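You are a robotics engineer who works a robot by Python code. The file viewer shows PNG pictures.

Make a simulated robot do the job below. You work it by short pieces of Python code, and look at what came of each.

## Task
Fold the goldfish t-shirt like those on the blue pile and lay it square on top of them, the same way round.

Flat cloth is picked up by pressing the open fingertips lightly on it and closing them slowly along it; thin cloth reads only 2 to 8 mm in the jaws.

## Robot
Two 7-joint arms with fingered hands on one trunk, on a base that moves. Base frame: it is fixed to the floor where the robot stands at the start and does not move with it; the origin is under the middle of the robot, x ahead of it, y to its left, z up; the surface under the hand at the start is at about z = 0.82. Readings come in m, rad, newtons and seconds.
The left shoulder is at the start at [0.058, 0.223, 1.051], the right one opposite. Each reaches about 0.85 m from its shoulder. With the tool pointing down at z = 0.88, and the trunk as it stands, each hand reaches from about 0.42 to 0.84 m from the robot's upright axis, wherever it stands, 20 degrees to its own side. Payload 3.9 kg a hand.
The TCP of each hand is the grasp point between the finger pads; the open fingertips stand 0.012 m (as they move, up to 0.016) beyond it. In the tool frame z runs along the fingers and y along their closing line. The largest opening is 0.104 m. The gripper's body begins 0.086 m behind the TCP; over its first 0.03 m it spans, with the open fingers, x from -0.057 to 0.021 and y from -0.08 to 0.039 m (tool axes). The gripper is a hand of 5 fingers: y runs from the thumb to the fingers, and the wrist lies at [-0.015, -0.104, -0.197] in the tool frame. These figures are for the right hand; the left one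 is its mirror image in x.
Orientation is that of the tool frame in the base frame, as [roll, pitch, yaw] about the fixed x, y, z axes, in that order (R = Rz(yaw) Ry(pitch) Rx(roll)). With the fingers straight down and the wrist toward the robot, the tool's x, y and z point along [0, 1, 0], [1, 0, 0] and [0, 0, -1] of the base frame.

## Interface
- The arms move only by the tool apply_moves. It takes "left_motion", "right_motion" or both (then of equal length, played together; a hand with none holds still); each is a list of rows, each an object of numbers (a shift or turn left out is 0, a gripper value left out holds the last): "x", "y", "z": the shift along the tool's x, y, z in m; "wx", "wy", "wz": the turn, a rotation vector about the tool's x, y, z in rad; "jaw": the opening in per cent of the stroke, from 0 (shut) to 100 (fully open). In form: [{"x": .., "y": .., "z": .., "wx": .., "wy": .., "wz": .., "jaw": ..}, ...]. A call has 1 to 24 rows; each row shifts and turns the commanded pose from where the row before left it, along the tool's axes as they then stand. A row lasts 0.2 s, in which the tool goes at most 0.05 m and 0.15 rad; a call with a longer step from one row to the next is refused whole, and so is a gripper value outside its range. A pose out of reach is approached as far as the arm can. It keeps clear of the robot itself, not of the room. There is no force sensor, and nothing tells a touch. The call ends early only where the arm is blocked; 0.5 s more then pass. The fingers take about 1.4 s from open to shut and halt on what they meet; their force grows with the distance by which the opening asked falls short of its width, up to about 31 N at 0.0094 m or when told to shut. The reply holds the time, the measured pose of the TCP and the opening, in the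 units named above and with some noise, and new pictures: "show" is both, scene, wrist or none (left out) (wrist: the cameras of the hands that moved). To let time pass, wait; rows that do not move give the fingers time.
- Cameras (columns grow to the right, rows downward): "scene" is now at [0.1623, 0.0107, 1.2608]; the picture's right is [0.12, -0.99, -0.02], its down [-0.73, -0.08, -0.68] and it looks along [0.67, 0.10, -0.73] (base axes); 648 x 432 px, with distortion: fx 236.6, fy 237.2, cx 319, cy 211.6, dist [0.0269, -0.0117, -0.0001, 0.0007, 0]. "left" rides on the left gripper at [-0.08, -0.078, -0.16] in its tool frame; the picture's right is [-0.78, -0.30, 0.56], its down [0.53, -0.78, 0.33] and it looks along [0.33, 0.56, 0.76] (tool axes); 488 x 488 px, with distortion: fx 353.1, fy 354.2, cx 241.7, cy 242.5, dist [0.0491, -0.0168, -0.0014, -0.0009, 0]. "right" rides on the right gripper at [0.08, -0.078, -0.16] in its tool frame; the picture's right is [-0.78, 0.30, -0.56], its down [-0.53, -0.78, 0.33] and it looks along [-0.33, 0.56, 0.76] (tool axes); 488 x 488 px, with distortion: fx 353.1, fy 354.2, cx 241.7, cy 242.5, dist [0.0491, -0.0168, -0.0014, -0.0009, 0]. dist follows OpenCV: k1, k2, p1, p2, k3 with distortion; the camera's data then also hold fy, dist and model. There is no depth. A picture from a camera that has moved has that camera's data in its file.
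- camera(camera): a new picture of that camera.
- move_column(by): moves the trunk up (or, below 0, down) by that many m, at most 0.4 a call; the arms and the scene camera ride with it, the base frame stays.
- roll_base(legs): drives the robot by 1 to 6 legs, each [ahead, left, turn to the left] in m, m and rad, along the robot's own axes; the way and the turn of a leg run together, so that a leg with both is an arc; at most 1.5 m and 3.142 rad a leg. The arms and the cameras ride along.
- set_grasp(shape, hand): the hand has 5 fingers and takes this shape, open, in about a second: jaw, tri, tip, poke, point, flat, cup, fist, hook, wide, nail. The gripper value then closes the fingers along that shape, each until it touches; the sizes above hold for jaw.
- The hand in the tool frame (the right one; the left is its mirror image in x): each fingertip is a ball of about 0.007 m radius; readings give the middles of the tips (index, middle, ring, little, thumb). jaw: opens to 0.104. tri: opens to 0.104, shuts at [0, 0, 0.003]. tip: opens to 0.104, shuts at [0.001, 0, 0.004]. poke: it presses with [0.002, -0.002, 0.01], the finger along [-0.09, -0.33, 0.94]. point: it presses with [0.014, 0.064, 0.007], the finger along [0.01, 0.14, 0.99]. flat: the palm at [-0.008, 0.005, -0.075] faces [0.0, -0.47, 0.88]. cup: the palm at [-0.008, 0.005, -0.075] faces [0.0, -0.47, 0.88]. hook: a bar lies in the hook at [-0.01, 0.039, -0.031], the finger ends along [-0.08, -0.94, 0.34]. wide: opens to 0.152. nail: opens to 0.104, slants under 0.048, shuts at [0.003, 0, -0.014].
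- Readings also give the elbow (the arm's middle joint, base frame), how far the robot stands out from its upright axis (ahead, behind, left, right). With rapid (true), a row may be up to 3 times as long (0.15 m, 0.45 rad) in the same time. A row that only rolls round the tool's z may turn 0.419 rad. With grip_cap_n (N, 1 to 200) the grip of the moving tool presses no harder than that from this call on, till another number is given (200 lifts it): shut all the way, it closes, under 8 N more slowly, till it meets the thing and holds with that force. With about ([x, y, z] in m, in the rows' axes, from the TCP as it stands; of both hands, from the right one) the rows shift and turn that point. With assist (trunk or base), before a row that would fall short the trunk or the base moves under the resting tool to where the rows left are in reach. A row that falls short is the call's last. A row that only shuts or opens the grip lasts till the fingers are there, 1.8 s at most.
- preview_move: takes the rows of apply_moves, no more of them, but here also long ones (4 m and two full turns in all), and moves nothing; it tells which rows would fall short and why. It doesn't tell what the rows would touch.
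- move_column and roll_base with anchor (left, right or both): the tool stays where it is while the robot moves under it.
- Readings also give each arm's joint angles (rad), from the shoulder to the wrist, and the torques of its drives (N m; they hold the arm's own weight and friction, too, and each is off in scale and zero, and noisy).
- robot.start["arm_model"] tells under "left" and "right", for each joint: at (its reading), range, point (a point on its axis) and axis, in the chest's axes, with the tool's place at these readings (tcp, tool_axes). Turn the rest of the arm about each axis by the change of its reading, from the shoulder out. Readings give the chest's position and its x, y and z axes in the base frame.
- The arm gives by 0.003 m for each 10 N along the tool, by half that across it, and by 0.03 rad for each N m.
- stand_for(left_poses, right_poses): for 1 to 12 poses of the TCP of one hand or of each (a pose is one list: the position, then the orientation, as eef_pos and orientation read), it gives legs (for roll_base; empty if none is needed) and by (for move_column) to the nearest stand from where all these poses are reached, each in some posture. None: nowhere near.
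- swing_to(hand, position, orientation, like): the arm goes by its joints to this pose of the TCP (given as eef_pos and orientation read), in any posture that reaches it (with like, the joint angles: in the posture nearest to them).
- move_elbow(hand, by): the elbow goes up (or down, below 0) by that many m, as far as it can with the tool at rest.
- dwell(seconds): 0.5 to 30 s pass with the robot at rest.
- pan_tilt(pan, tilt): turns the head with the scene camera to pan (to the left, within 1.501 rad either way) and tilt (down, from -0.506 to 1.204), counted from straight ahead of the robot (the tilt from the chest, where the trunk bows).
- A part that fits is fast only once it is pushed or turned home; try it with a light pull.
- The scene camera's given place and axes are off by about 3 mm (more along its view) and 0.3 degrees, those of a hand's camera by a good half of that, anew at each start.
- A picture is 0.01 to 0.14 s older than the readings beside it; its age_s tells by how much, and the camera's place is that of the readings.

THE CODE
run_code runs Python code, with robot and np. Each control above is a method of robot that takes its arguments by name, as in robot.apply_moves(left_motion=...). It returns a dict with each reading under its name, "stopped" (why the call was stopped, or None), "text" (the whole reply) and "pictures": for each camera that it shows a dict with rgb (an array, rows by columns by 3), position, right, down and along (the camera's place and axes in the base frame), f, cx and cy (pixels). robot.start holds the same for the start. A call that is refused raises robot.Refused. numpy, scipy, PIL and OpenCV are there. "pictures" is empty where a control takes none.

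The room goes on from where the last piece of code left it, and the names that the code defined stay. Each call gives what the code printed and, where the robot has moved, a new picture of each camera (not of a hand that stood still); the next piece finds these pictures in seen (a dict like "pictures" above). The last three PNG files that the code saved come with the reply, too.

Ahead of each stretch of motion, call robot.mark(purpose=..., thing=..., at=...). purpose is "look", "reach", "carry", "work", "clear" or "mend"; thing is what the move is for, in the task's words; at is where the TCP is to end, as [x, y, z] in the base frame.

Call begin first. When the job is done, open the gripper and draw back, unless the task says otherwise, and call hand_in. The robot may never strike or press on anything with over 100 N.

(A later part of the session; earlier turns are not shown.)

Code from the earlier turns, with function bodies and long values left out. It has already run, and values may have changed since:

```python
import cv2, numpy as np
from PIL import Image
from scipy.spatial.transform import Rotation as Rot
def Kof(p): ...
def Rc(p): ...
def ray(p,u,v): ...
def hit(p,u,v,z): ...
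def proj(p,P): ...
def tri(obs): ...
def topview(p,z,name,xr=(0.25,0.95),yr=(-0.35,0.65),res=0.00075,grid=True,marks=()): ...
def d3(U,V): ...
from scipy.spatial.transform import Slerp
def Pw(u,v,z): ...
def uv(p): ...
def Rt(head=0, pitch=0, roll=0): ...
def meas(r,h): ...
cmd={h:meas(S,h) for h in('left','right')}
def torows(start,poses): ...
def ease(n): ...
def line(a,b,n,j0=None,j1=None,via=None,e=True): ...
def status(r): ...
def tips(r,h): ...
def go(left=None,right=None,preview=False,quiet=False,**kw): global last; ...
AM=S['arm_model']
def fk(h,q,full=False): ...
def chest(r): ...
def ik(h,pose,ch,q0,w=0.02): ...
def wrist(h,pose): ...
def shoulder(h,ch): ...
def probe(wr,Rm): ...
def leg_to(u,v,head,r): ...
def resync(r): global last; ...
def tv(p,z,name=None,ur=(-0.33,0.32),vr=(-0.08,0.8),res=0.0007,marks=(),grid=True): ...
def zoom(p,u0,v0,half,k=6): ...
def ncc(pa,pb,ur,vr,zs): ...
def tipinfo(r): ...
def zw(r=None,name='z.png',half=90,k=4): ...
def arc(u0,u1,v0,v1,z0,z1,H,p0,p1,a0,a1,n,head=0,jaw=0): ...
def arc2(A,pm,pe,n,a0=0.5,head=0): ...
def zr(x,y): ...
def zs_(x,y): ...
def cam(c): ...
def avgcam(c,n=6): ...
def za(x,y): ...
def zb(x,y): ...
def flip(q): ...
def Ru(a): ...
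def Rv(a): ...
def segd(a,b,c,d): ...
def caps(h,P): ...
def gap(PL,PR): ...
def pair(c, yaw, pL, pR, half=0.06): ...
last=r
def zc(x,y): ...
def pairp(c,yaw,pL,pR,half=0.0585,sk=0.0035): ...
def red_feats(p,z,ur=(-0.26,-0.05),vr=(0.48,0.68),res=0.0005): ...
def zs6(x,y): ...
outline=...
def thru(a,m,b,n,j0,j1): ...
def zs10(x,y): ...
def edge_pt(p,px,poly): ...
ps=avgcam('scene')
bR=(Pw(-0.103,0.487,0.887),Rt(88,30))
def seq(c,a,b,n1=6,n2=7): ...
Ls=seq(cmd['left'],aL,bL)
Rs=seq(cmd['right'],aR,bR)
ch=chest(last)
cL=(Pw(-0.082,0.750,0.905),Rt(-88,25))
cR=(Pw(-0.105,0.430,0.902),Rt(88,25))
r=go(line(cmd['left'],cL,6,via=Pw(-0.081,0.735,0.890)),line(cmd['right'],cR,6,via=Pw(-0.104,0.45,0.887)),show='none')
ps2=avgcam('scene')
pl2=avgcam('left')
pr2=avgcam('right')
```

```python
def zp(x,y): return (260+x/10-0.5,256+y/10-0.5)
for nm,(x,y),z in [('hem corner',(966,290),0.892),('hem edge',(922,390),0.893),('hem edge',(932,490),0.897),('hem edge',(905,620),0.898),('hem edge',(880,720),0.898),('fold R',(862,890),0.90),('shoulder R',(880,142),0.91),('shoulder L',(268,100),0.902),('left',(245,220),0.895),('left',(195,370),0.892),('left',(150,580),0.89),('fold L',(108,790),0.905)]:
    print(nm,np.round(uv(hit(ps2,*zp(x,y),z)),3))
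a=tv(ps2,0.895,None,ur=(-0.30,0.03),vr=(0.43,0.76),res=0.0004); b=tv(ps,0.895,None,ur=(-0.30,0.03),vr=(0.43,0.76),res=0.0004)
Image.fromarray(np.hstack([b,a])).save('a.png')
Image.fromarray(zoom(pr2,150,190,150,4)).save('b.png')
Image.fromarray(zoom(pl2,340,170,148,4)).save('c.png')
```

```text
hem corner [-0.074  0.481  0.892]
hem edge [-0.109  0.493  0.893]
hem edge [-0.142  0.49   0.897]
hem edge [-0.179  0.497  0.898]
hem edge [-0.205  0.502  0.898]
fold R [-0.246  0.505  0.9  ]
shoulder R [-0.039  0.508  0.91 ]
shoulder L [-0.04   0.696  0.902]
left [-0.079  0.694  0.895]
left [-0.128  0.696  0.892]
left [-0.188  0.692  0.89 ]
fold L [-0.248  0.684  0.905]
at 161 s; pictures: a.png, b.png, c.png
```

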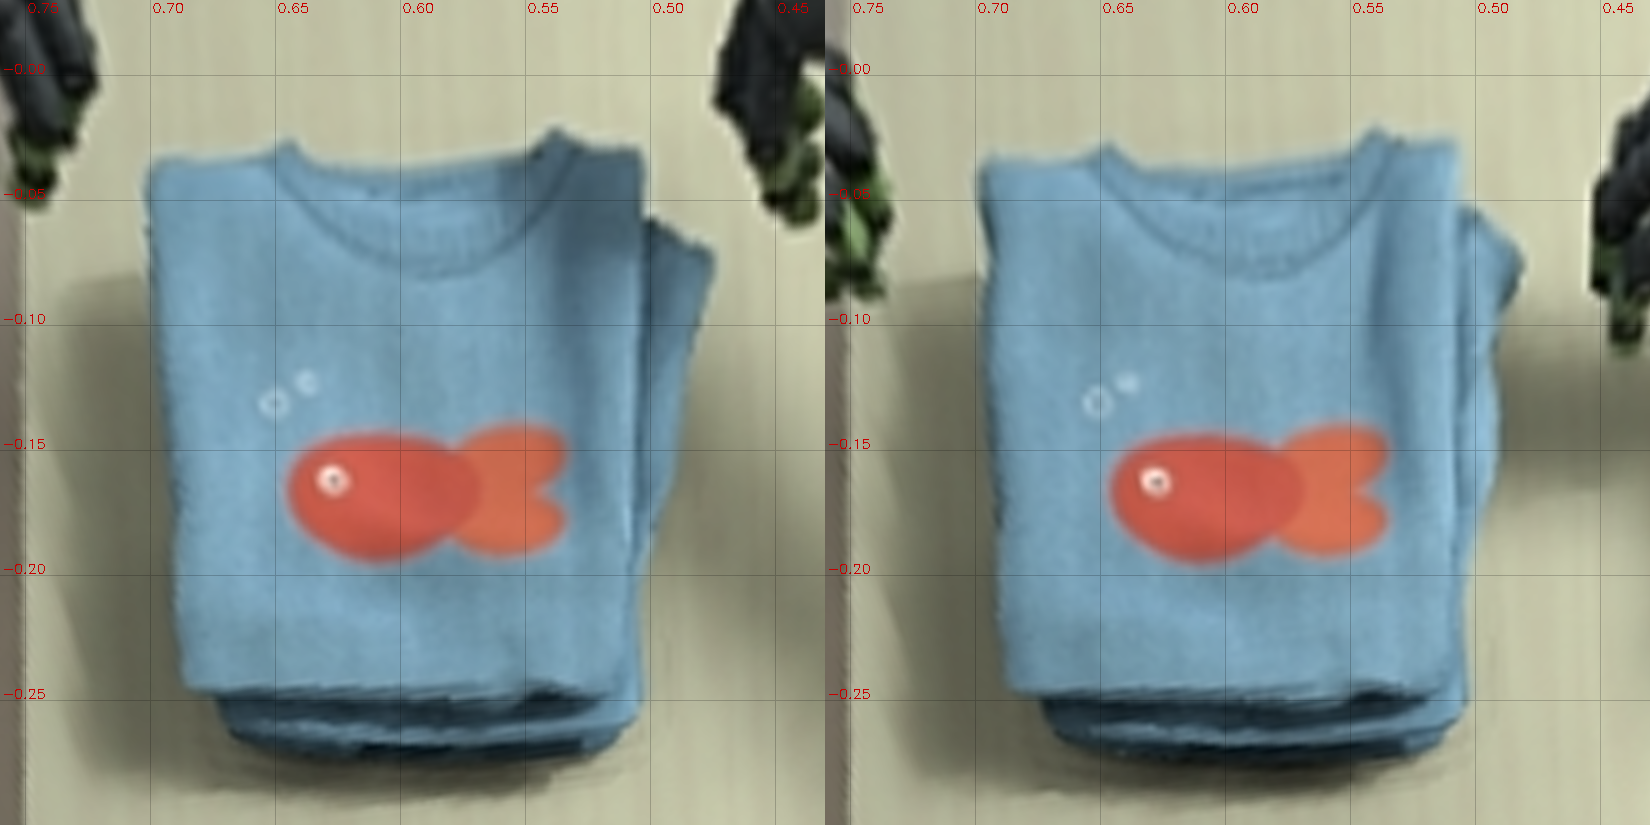

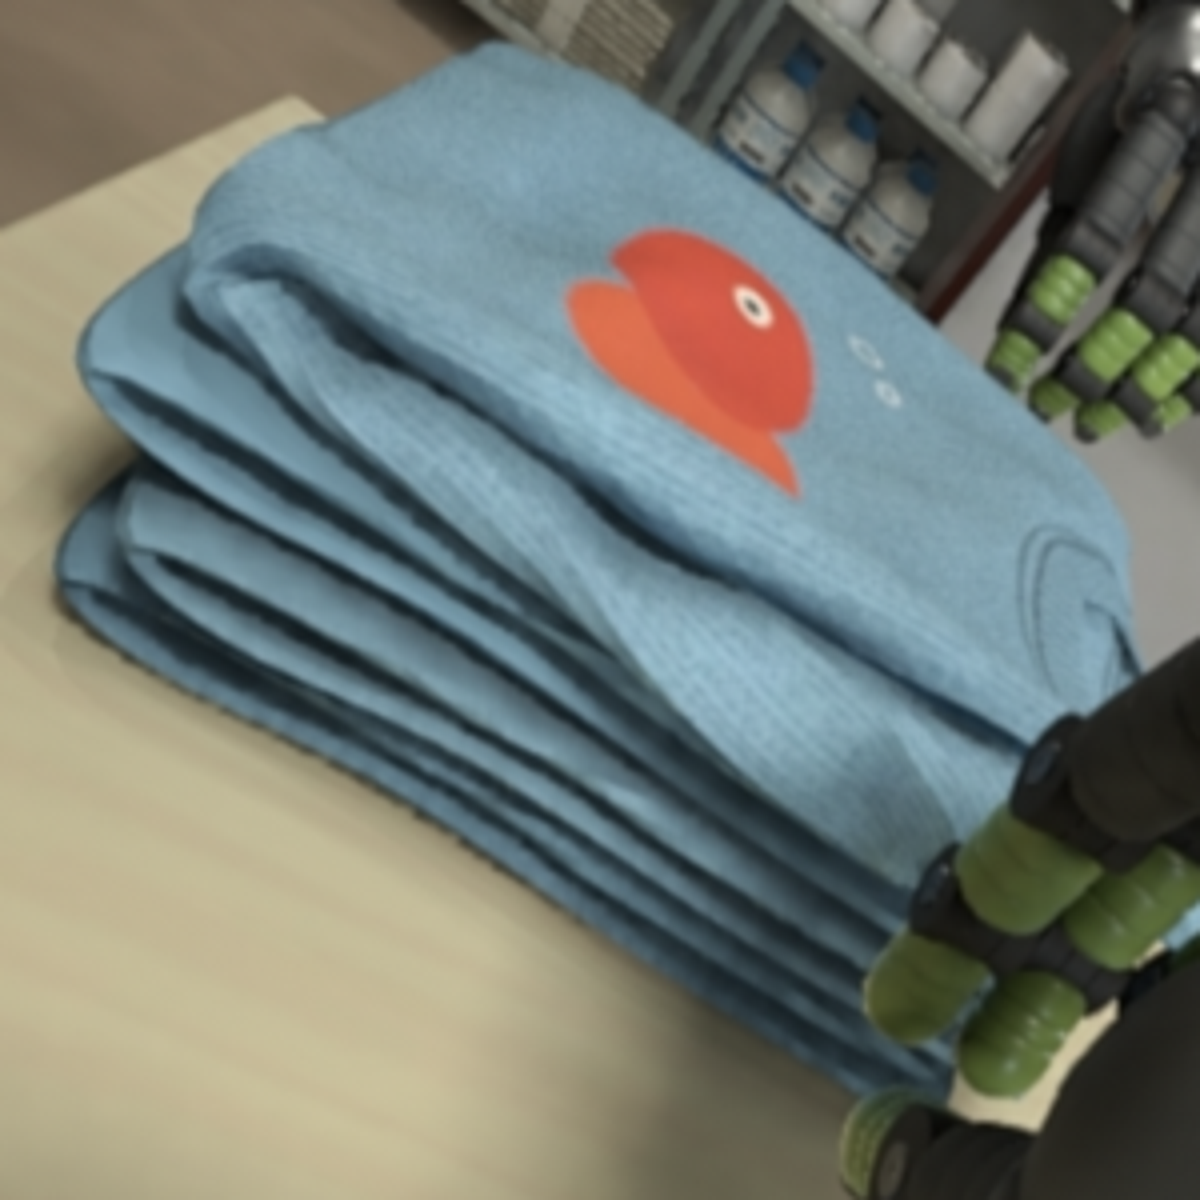

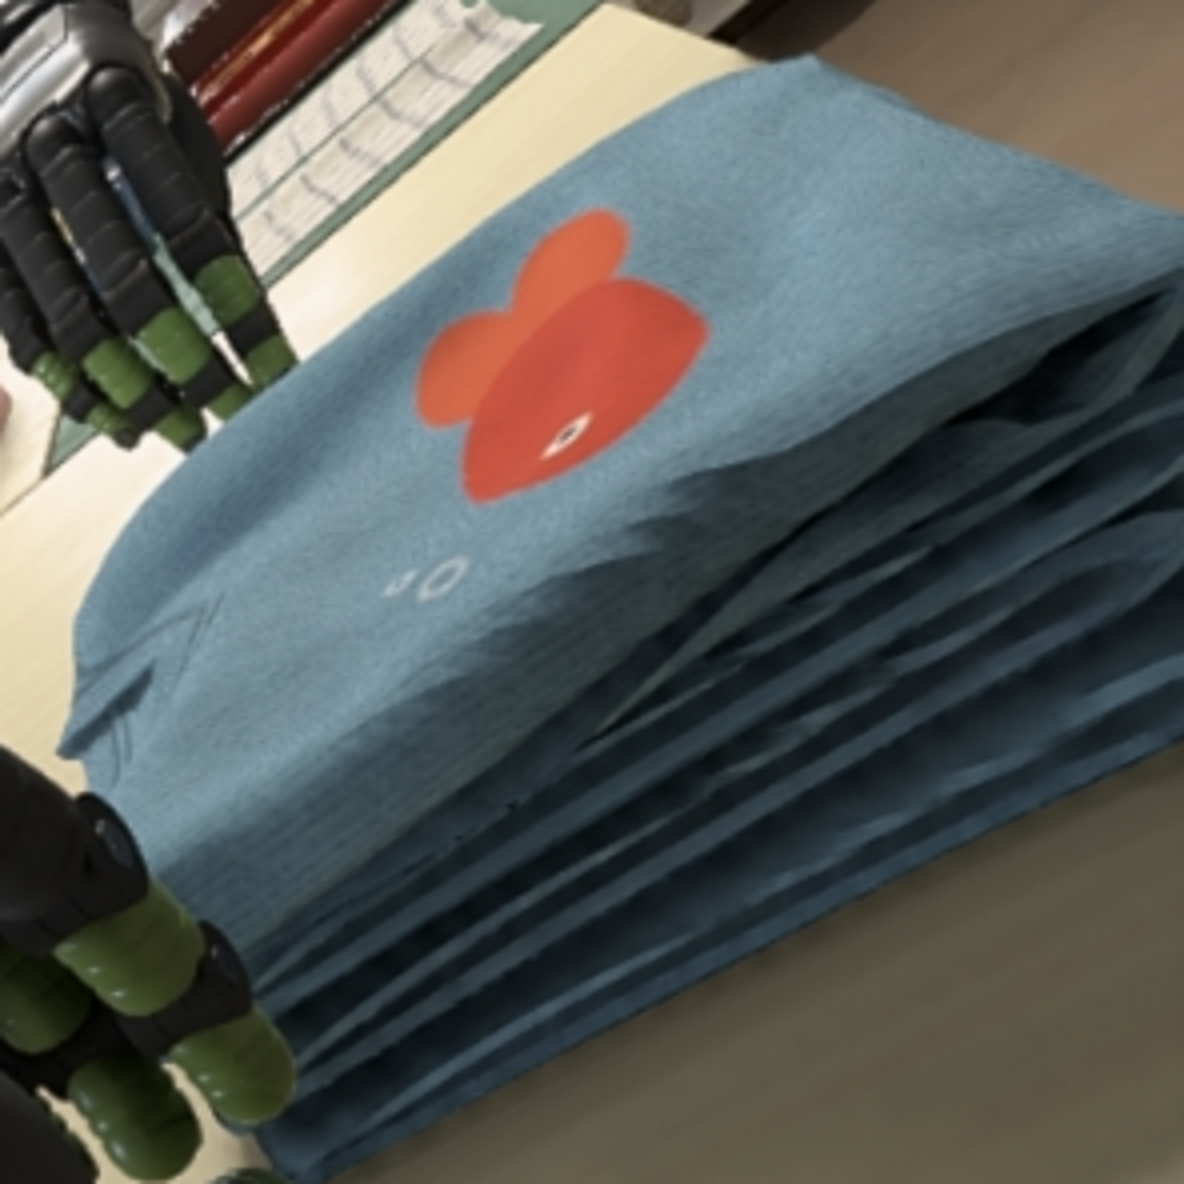

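```python
a2=(Pw(-0.098,0.446,0.881),Rt(96,38)); b2=(Pw(-0.089,0.490,0.881),Rt(97,38)); c2=(Pw(-0.102,0.415,0.905),Rt(90,26))
S=line(cmd['right'],a2,4,5,25)+line(a2,b2,7,25,25)+[(b2[0],b2[1],25)]*2+line(b2,c2,7,25,25,via=Pw(-0.096,0.44,0.881))
rows=torows(cmd['right'],S); print(len(rows),max(np.linalg.norm([r['wx'],r['wy'],r['wz']]) for r in rows))
r=go(None,S[:11],preview=True); r=go(None,S,preview=True)
q=np.array(last['right_joint angles']); ch=chest(last)
for s in S[::3]:
    q,e1,e2,el=ik('right',s[:2],ch,q); print(np.round(q,2),round(e1,4),np.round(uv(el),3))
for t in([0.006,0.021,0.007],[-0.011,0.02,0.007],[-0.027,0.021,0.003],[-0.042,0.022,-0.012],[0,-0.021,0.005]): print(np.round(uv(b2[0]+b2[1]@np.array(t)),4))
```

```text
20 0.08034977983715766
every row is in reach
right fingertips at the last pose, as now bent (base frame): [[0.465, 0.255, 0.884], [0.482, 0.259, 0.885], [0.498, 0.261, 0.887], [0.514, 0.26, 0.899], [0.475, 0.24, 0.872]]
every row is in reach
right fingertips at the last pose, as now bent (base frame): [[0.464, 0.18, 0.906], [0.481, 0.182, 0.907], [0.498, 0.183, 0.91], [0.513, 0.183, 0.922], [0.473, 0.162, 0.898]]
[ 0.69  0.54 -0.75  1.25  1.91 -1.19 -1.41] 0.0 [-0.373  0.144  1.045]
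[ 0.73  0.39 -0.69  0.91  2.04 -1.4  -1.7 ] 0.0 [-0.352  0.188  1.037]
[ 0.75  0.35 -0.7   0.88  2.03 -1.39 -1.7 ] 0.0 [-0.346  0.2    1.038]
[ 0.77  0.3  -0.72  0.84  2.02 -1.37 -1.7 ] 0.0 [-0.338  0.216  1.04 ]
[ 0.77  0.29 -0.72  0.83  2.01 -1.37 -1.7 ] 0.0 [-0.336  0.219  1.04 ]
[ 0.73  0.42 -0.73  1.02  1.97 -1.31 -1.59] 0.0 [-0.354  0.181  1.04 ]
[ 0.71  0.54 -0.73  1.22  1.91 -1.24 -1.43] 0.0 [-0.371  0.143  1.048]
[-0.0975  0.51    0.8884]
[-0.0805  0.5113  0.8878]
[-0.0644  0.5115  0.8916]
[-0.0485  0.505   0.904 ]
[-0.0874  0.4766  0.8641]
at 161 s; pictures: scene
```

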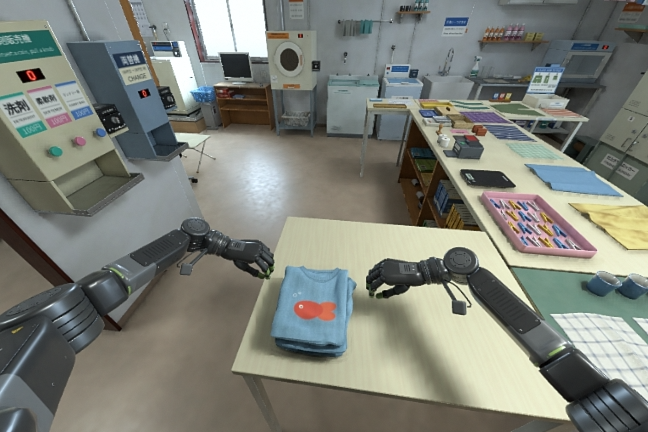

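```python
robot.mark(purpose='work',thing='goldfish t-shirt: tuck the hem corner in square with the blue pile',at=b2[0].tolist())
r=go(None,S[:11],show='none'); tipinfo(r)
ps3=avgcam('scene',3); pl3=cam('left'); pr3=cam('right')
Image.fromarray(outline(zoom(ps3,316,312,56,10),ps3,0.89,10,260,256)).save('a.png')
Image.fromarray(np.hstack([np.array(Image.fromarray(p['rgb']).resize((976,976),Image.BICUBIC)) for p in (pl3,pr3)])).save('b.png')
```

```text
left uvz [-0.0819  0.7537  0.9037] err mm [ 0.1  3.7 -1.3] rot [-0.1  0.1 -0.1] w 0.0063 q [0.949, 0.778, -1.133, 1.012, 2.344, -1.269, -1.698] tq [13.82, 4.47, 5.03, 2.18, 1.17, -0.11, 0.09]
right uvz [-0.0882  0.4928  0.8823] err mm [0.8 2.8 1.3] rot [ 0.  -0.2 -0.3] w 0.0245 q [0.764, 0.298, -0.714, 0.864, 2.004, -1.358, -1.686] tq [10.98, -0.49, 3.26, 5.16, 0.92, 0.0, 0.11]
t 164.0 stopped None
left [[-0.0873, 0.7429, 0.9045], [-0.0709, 0.7439, 0.9033], [-0.0546, 0.745, 0.9082], [-0.0823, 0.7623, 0.8957]] tool z [0.0038, 0.0046, -0.0001, -0.0122, 0.0036]
right [[-0.0963, 0.5095, 0.8905], [-0.0792, 0.5121, 0.8922], [-0.0627, 0.5129, 0.8948], [-0.0863, 0.4788, 0.867]] tool z [0.0043, 0.0034, 0.0007, -0.0126, 0.0034]
at 164 s; pictures: scene, right, a.png, b.png
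```

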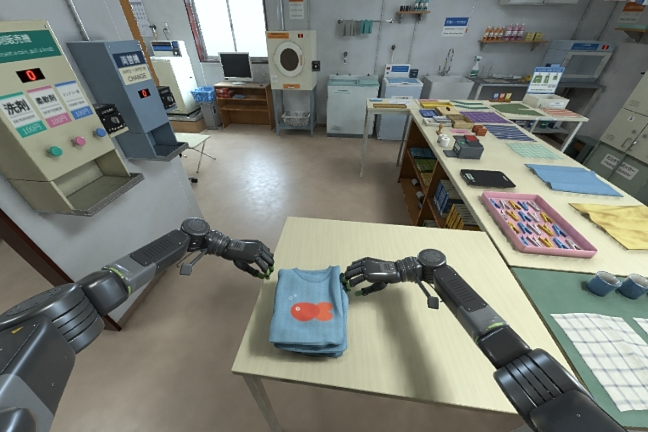

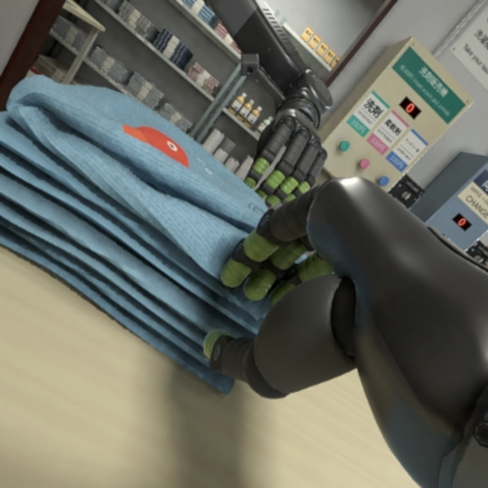

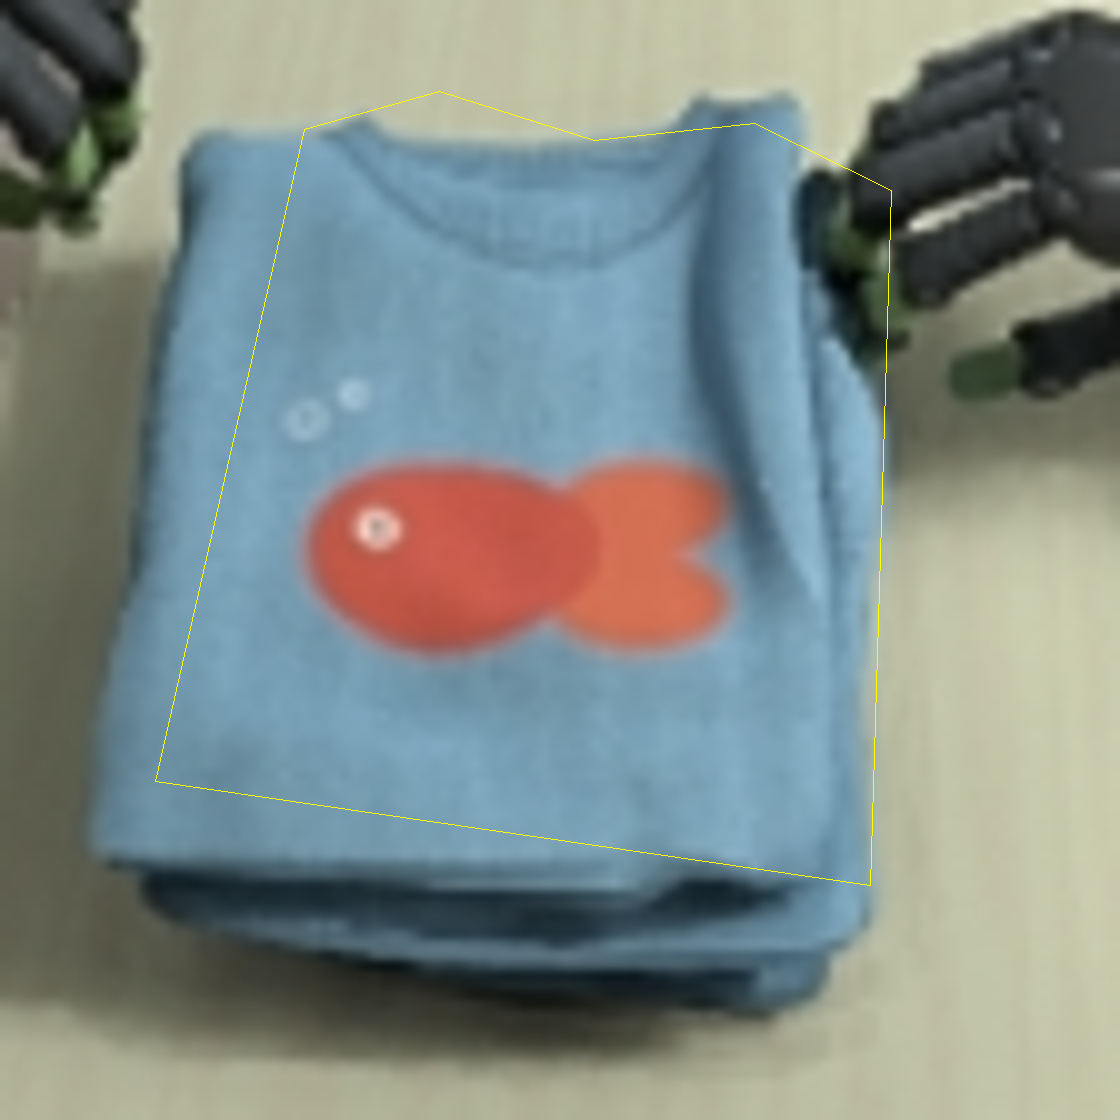

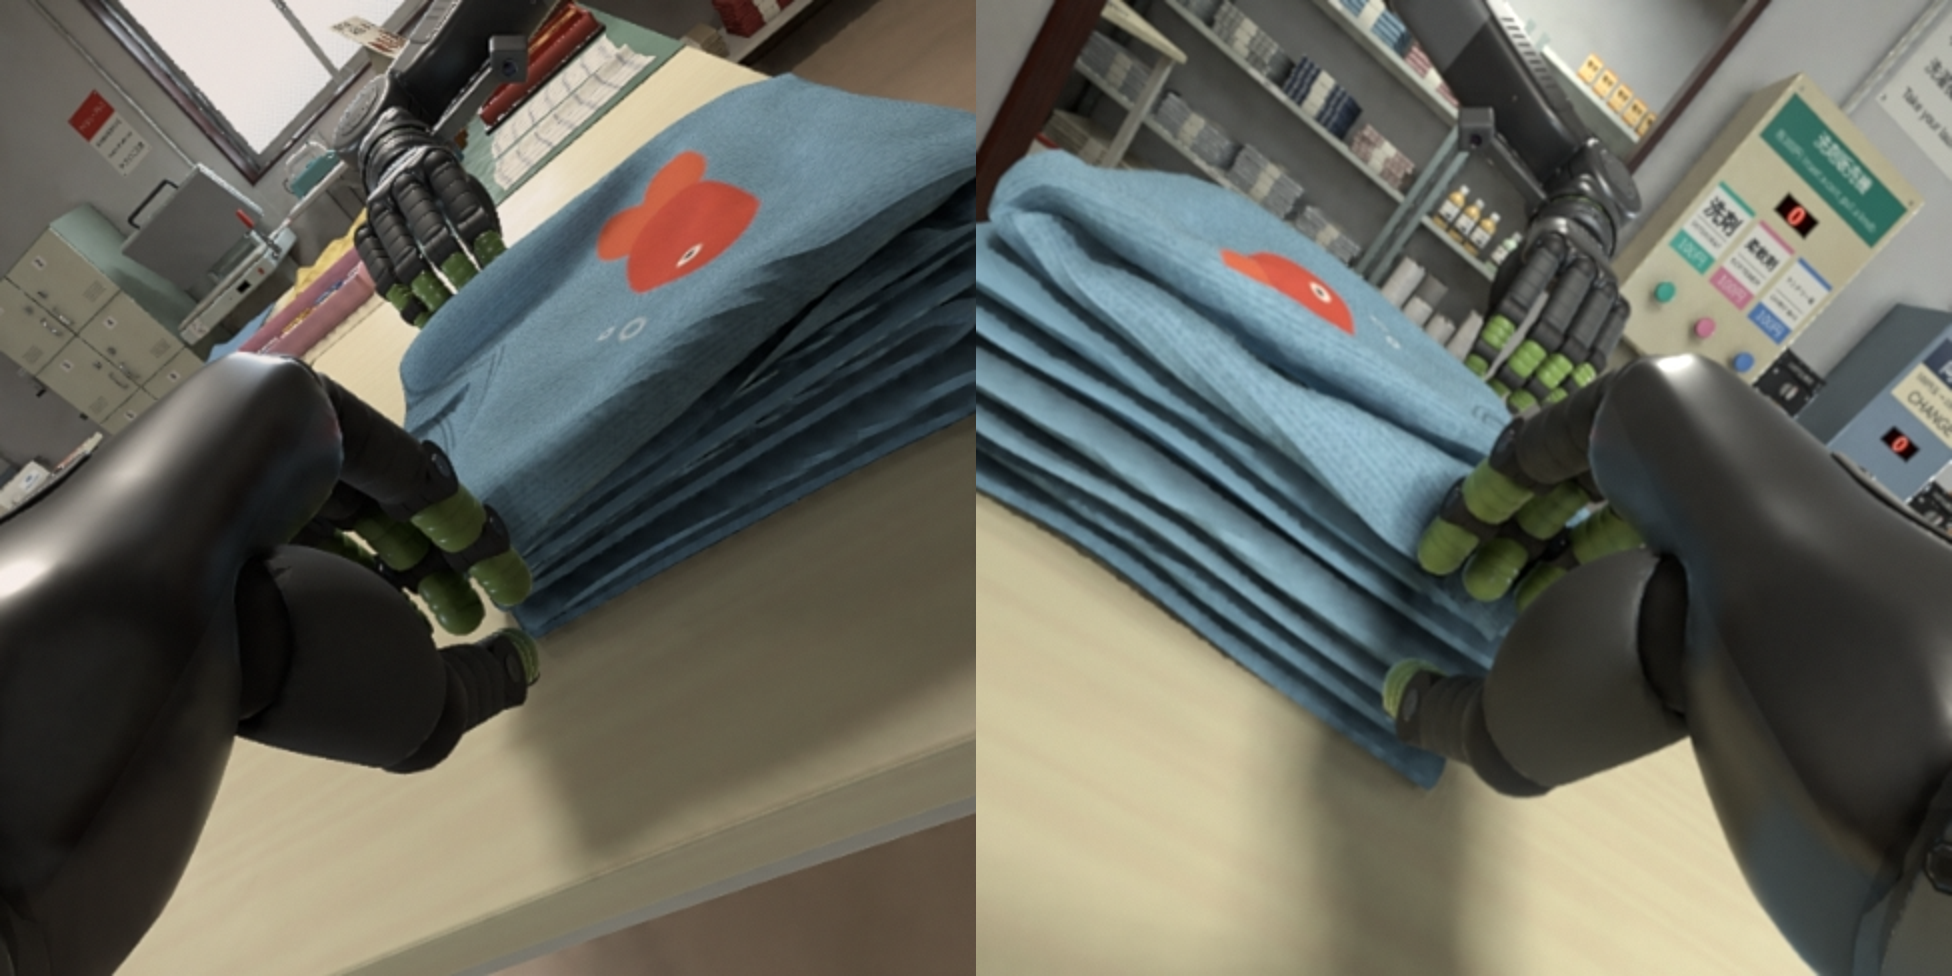

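```python
pl3=avgcam('left'); ps3=avgcam('scene')
def br(a,g=0.6): return (255*(a/255.)**g).astype(np.uint8)
A=br(pl2['rgb'][60:330,218:488]); B=br(pl3['rgb'][60:330,218:488])
Image.fromarray(np.hstack([cv2.resize(x,None,fx=3.6,fy=3.6,interpolation=cv2.INTER_CUBIC) for x in(A,B)])).save('a.png')
a=tv(ps3,0.895,None,ur=(-0.30,0.03),vr=(0.43,0.76),res=0.0004); b=tv(ps2,0.895,None,ur=(-0.30,0.03),vr=(0.43,0.76),res=0.0004)
Image.fromarray(br(np.hstack([b,a]),0.8)).save('b.png')
```

```text
at 164 s; pictures: a.png, b.png
```

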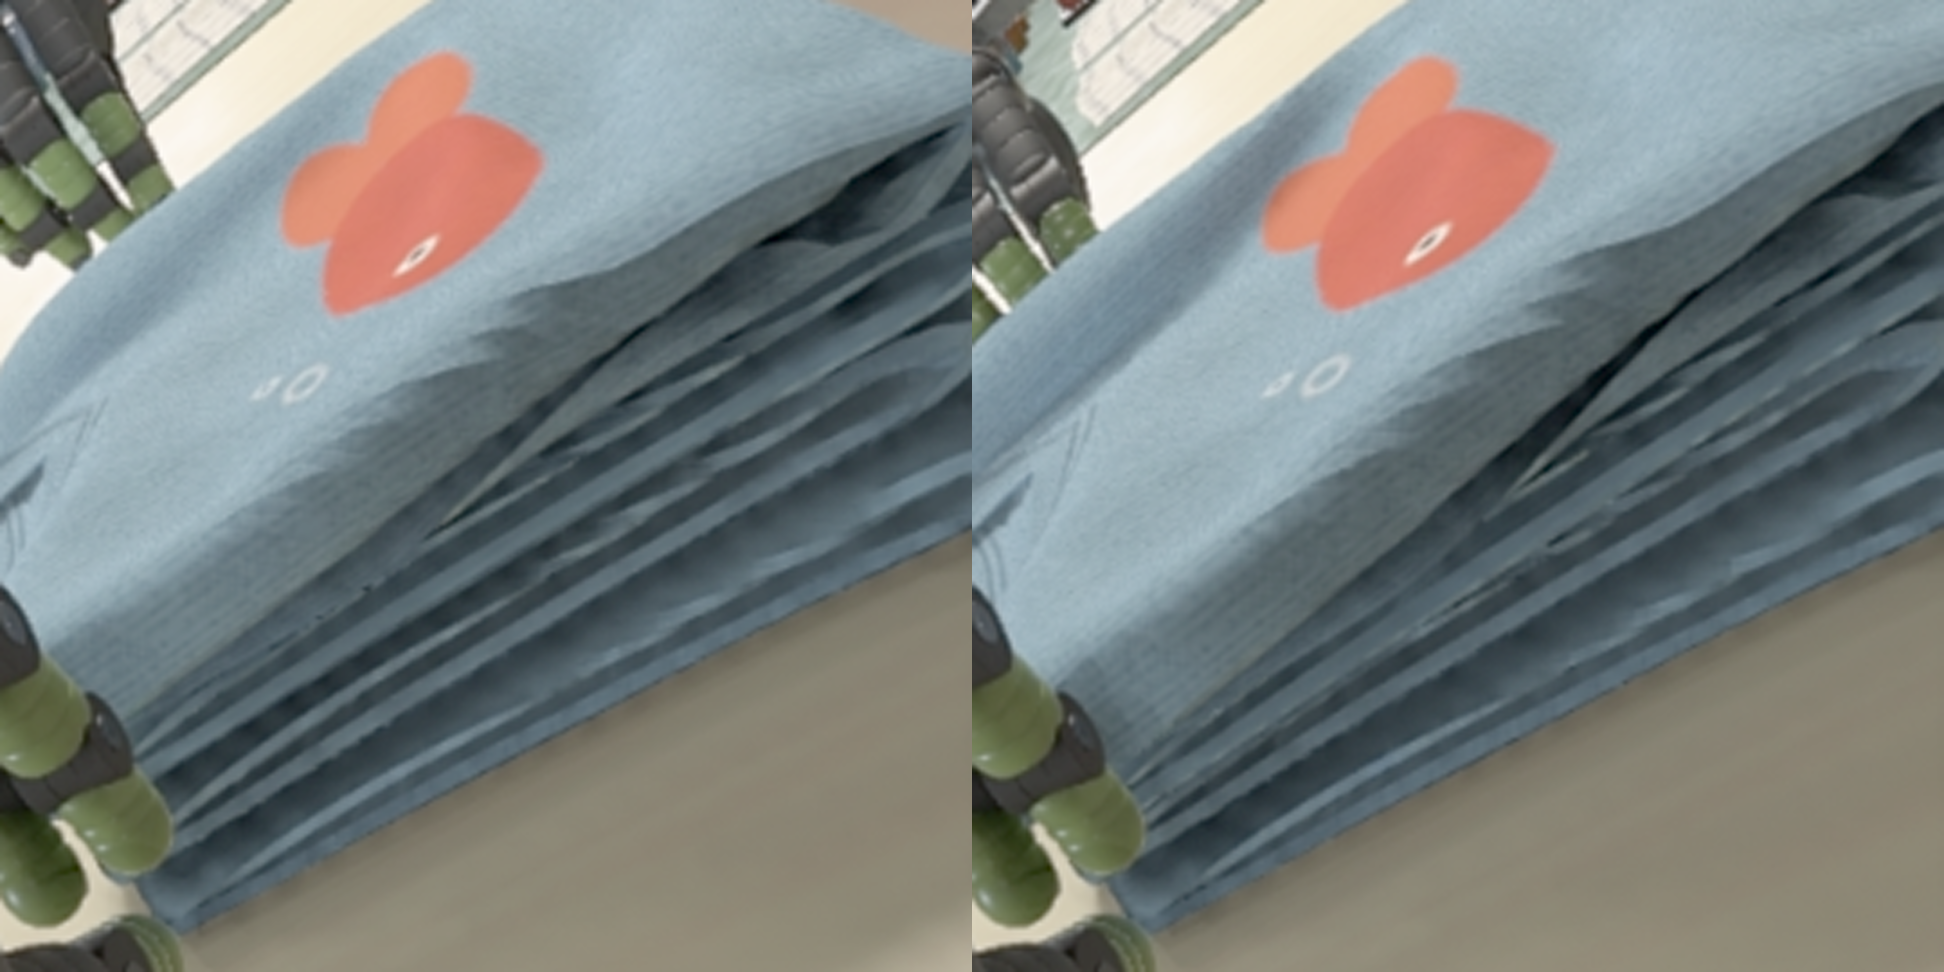

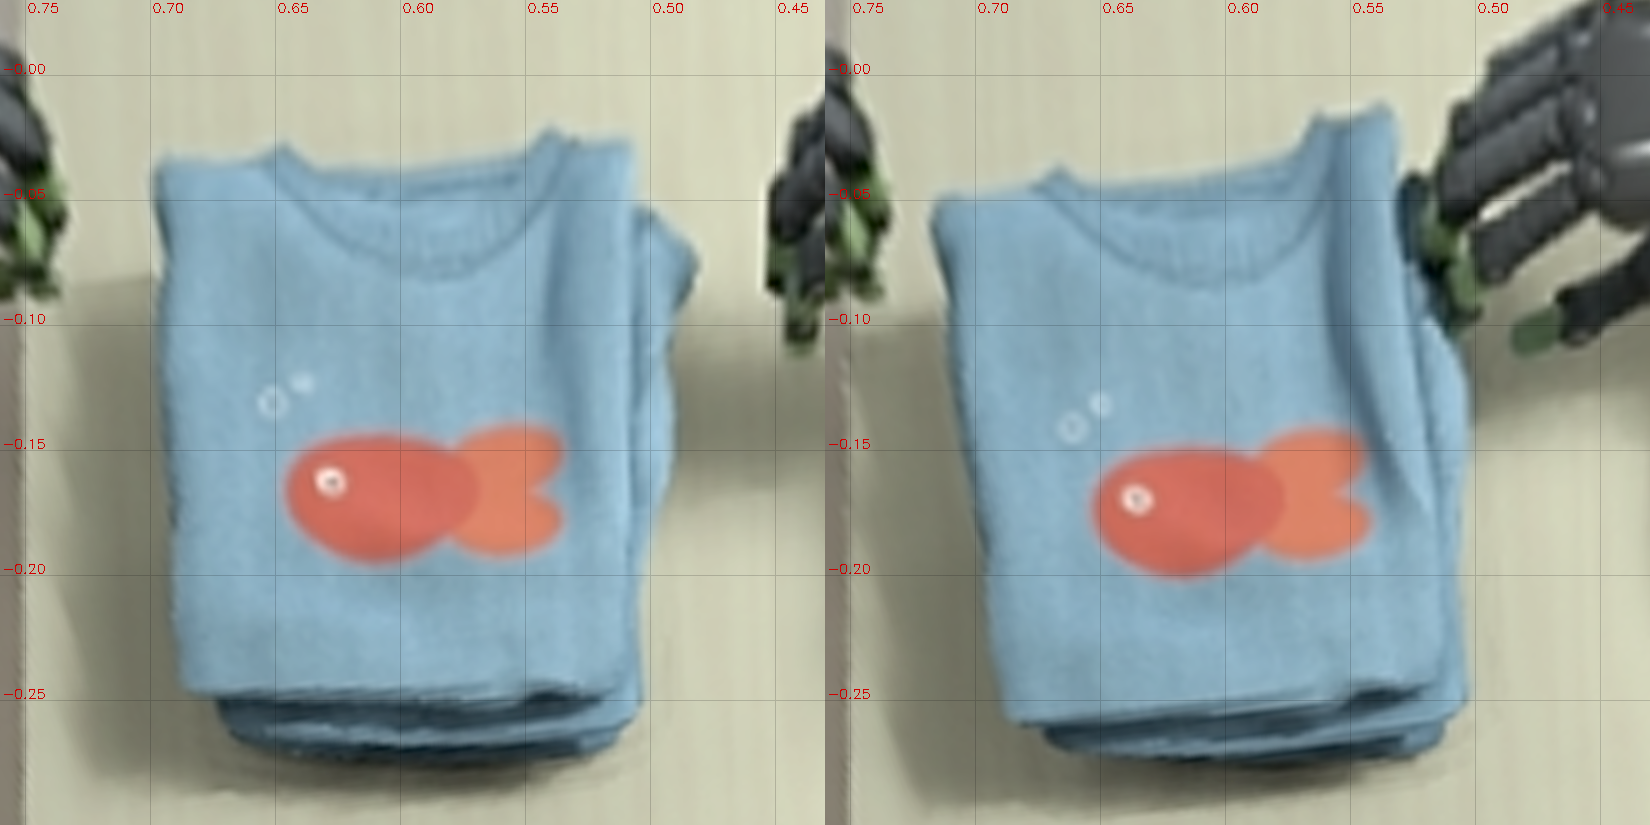

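```python
a3=(Pw(-0.097,0.737,0.888),Rt(-86,30)); b3=(Pw(-0.085,0.697,0.886),Rt(-88,30))
d2=(Pw(-0.095,0.475,0.881),Rt(95,38))
Ls=line(cmd['left'],b3,12,via=Pw(-0.104,0.742,0.880))
Rs=[(b2[0],b2[1],None)]*4+line(cmd['right'],d2,8)
print([np.round(uv(s[0]),3).tolist() for s in Ls])
r=go(Ls,Rs,preview=True)
if 'every row' in r['text']:
    robot.mark(purpose='mend',thing='goldfish t-shirt: turn it back square on the blue pile',at=b3[0].tolist())
    r=go(Ls,Rs,show='none'); tipinfo(r)
    ps4=avgcam('scene'); pl4=avgcam('left',3); pr4=avgcam('right',3)
    a=tv(ps4,0.895,None,ur=(-0.30,0.03),vr=(0.43,0.76),res=0.0004); b=tv(ps2,0.895,None,ur=(-0.30,0.03),vr=(0.43,0.76),res=0.0004)
    Image.fromarray(br(np.hstack([b,a]),0.8)).save('a.png')
    Image.fromarray(np.hstack([np.array(Image.fromarray(p['rgb']).resize((976,976),Image.BICUBIC)) for p in (pl4,pr4)])).save('b.png')
```

```text
[[-0.084, 0.749, 0.903], [-0.087, 0.748, 0.9], [-0.089, 0.745, 0.896], [-0.091, 0.742, 0.893], [-0.093, 0.738, 0.89], [-0.094, 0.733, 0.888], [-0.094, 0.727, 0.886], [-0.093, 0.72, 0.885], [-0.091, 0.713, 0.885], [-0.089, 0.707, 0.885], [-0.087, 0.701, 0.885], [-0.085, 0.697, 0.886]]
every row is in reach
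left fingertips at the last pose, as now bent (base frame): [[0.441, 0.439, 0.886], [0.457, 0.443, 0.886], [0.473, 0.446, 0.89], [0.488, 0.454, 0.901], [0.443, 0.459, 0.876]]
right fingertips at the last pose, as now bent (base frame): [[0.46, 0.246, 0.89], [0.476, 0.25, 0.891], [0.493, 0.253, 0.894], [0.509, 0.25, 0.904], [0.473, 0.216, 0.866]]
left uvz [-0.087   0.7006  0.8851] err mm [-2.   3.6 -0.9] rot [ 0.1  0.  -0.1] w 0.0062 q [0.873, 0.696, -1.093, 1.018, 2.363, -1.206, -1.726] tq [13.75, 3.17, 4.81, 3.15, 1.08, -0.19, 0.13]
right uvz [-0.0945  0.4779  0.8815] err mm [0.5 2.9 0.5] rot [-0.3 -0.1  0.2] w 0.0245 q [0.733, 0.358, -0.731, 0.937, 2.039, -1.323, -1.669] tq [10.85, 0.52, 3.89, 4.84, 1.01, -0.04, 0.09]
t 166.9 stopped None
left [[-0.0923, 0.6907, 0.8847], [-0.0758, 0.691, 0.8871], [-0.0597, 0.6923, 0.8905], [-0.0874, 0.7085, 0.8764]] tool z [0.0052, 0.0032, -0.0001, -0.0122, 0.0036]
right [[-0.1021, 0.4949, 0.8896], [-0.0853, 0.4975, 0.891], [-0.0684, 0.4975, 0.8939], [-0.093, 0.4638, 0.8663]] tool z [0.0043, 0.0039, 0.0007, -0.0126, 0.0034]
at 167 s; pictures: scene, right, left, a.png, b.png
```

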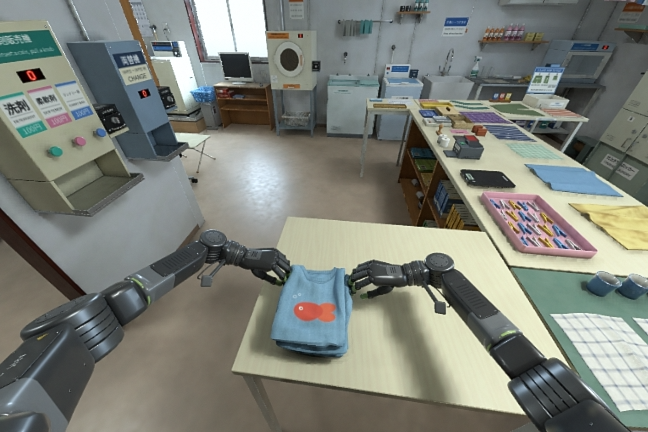

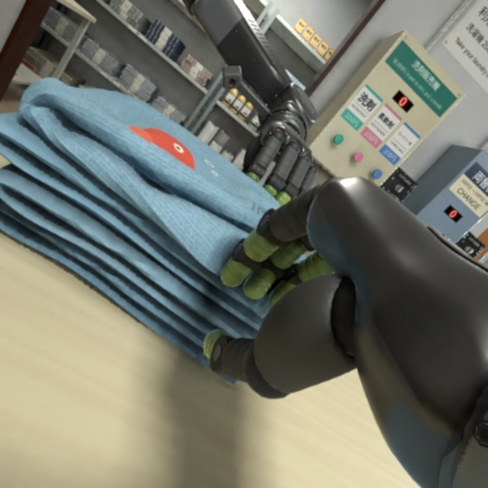

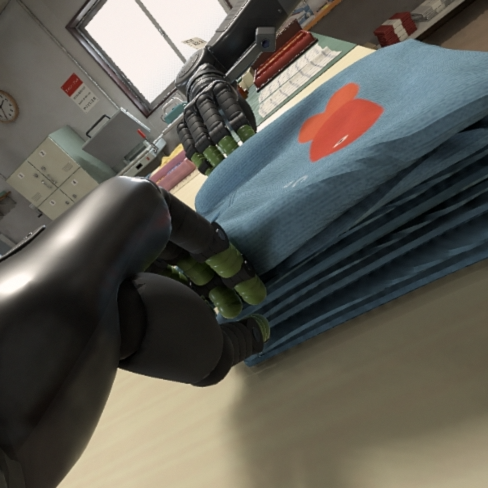

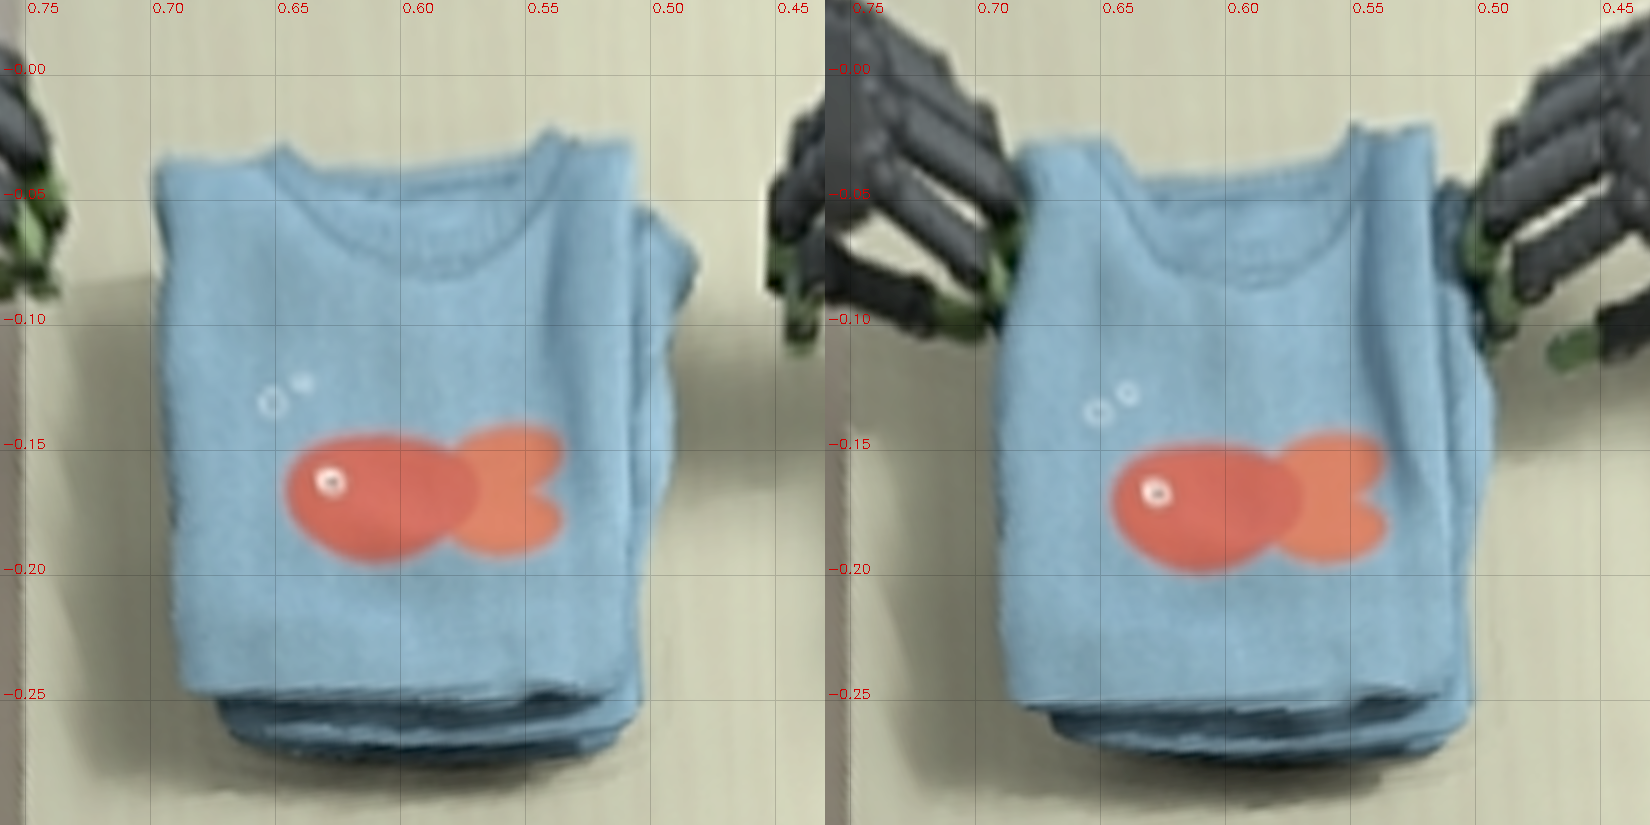

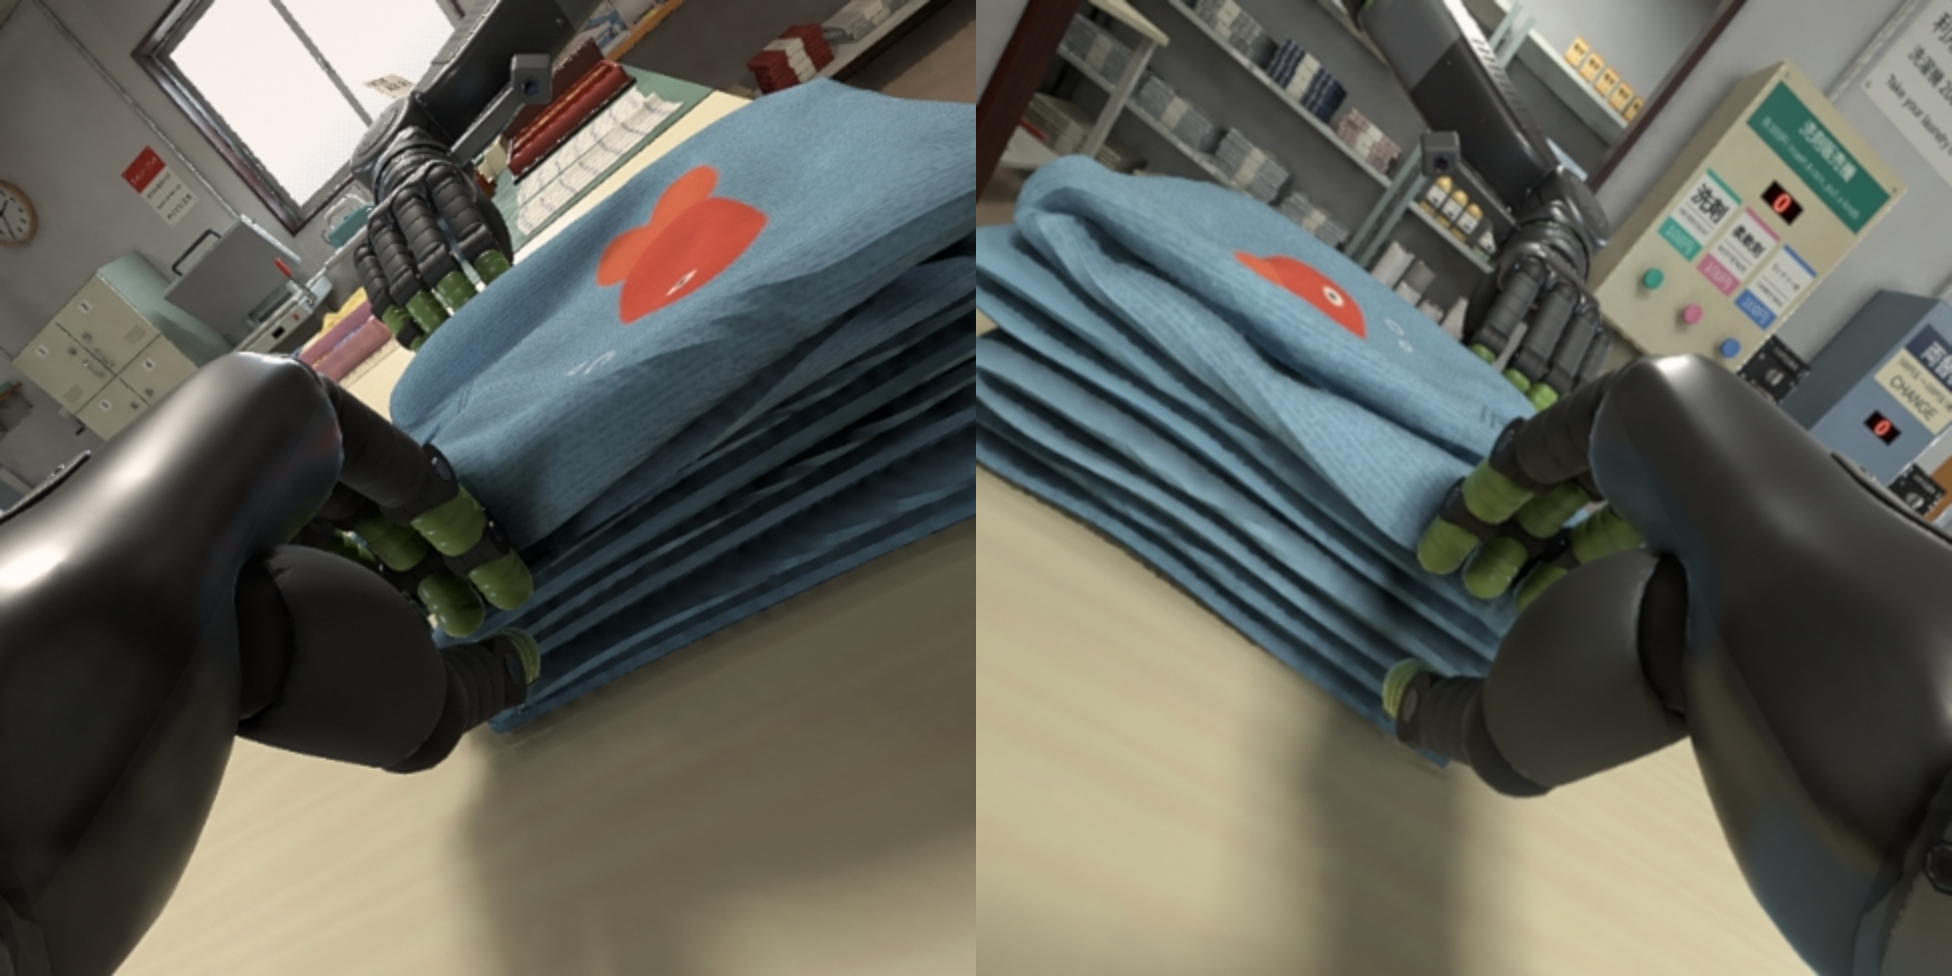

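```python
def clearpath(c,mid,end,j0):
    out=[]; n=12
    sl=Slerp([0,1],Rot.from_matrix([c[1],end[1]]))
    for t in ease(n):
        t=min(t,1.0)
        p=(1-t)**2*c[0]+2*t*(1-t)*mid+t*t*end[0]
        j=j0+(100-j0)*np.clip((t-0.25)/0.7,0,1)
        out.append((p,sl(t*t).as_matrix(),float(j)))
    return out
eL=(Pw(-0.115,0.815,0.99),Rt(-75,12)); eR=(Pw(-0.125,0.365,0.99),Rt(78,12))
Ls=clearpath(cmd['left'],Pw(-0.088,0.80,0.886),eL,5); Rs=clearpath(cmd['right'],Pw(-0.100,0.375,0.881),eR,25)
for nm,S_,c in(('L',Ls,cmd['left']),('R',Rs,cmd['right'])):
    rows=torows(c,S_); print(nm,max(np.linalg.norm([r['wx'],r['wy'],r['wz']]) for r in rows),max(np.linalg.norm([r['x'],r['y'],r['z']]) for r in rows))
    print([np.round(uv(s[0]+s[1]@np.array([0,0.007+0.00052*s[2],0.005]))[1:],3).tolist() for s in S_])
r=go(Ls,Rs,preview=True)
if 'every row' in r['text']:
    robot.mark(purpose='clear',thing='goldfish t-shirt on the blue pile',at=eR[0].tolist())
    r=go(Ls,Rs,show='none'); print(r['left_elbow'],r['right_elbow'])
    ps5=avgcam('scene'); pl5=avgcam('left',3); pr5=avgcam('right',3)
    a=tv(ps5,0.895,None,ur=(-0.30,0.03),vr=(0.43,0.76),res=0.0004); b=tv(ps2,0.895,None,ur=(-0.30,0.03),vr=(0.43,0.76),res=0.0004)
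    Image.fromarray(br(np.hstack([b,a]),0.8)).save('a.png')
    Image.fromarray(np.hstack([np.array(Image.fromarray(p['rgb']).resize((976,976),Image.BICUBIC)) for p in (pl5,pr5)])).save('b.png')
    Image.fromarray(outline(zoom(ps5,316,312,56,10),ps5,0.89,10,260,256)).save('c.png')
```

```text
L 0.05460636217794548 0.01718535727395785
[[0.696, 0.887], [0.709, 0.888], [0.724, 0.89], [0.736, 0.896], [0.745, 0.907], [0.751, 0.919], [0.756, 0.933], [0.758, 0.949], [0.759, 0.963], [0.758, 0.977], [0.756, 0.989], [0.758, 0.997]]
R 0.07630864494177894 0.017220403405218274
[[0.484, 0.89], [0.472, 0.891], [0.458, 0.893], [0.445, 0.899], [0.436, 0.909], [0.429, 0.922], [0.424, 0.936], [0.422, 0.95], [0.421, 0.965], [0.422, 0.978], [0.424, 0.989], [0.422, 0.997]]
every row is in reach
left fingertips at the last pose, as now bent (base frame): [[0.396, 0.552, 0.986], [0.411, 0.559, 0.987], [0.426, 0.564, 0.991], [0.441, 0.572, 1.003], [0.393, 0.572, 0.983]]
right fingertips at the last pose, as now bent (base frame): [[0.451, 0.137, 0.99], [0.468, 0.138, 0.991], [0.485, 0.136, 0.995], [0.5, 0.134, 1.007], [0.455, 0.098, 0.983]]
left uvz [-0.1172  0.8174  0.9881] err mm [-2.2  2.4 -1.9] rot [-0.1 -0.1  0.3] w 0.0964 q [1.054, 1.136, -1.157, 1.499, 2.157, -1.08, -1.218] tq [11.58, 5.36, 6.18, 1.67, 0.83, 0.41, 0.11]
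right uvz [-0.1246  0.3689  0.9911] err mm [0.4 3.9 1.1] rot [-0.4 -0.4 -0.4] w 0.103 q [0.813, 0.846, -0.792, 1.712, 1.691, -1.14, -0.803] tq [9.29, 2.9, 5.54, 2.83, 0.63, 0.66, 0.04]
t 169.9 stopped None
[0.0538, 0.7318, 1.1865] [0.2337, -0.2218, 1.1091]
at 171 s; pictures: scene, right, left, a.png, b.png, c.png
```

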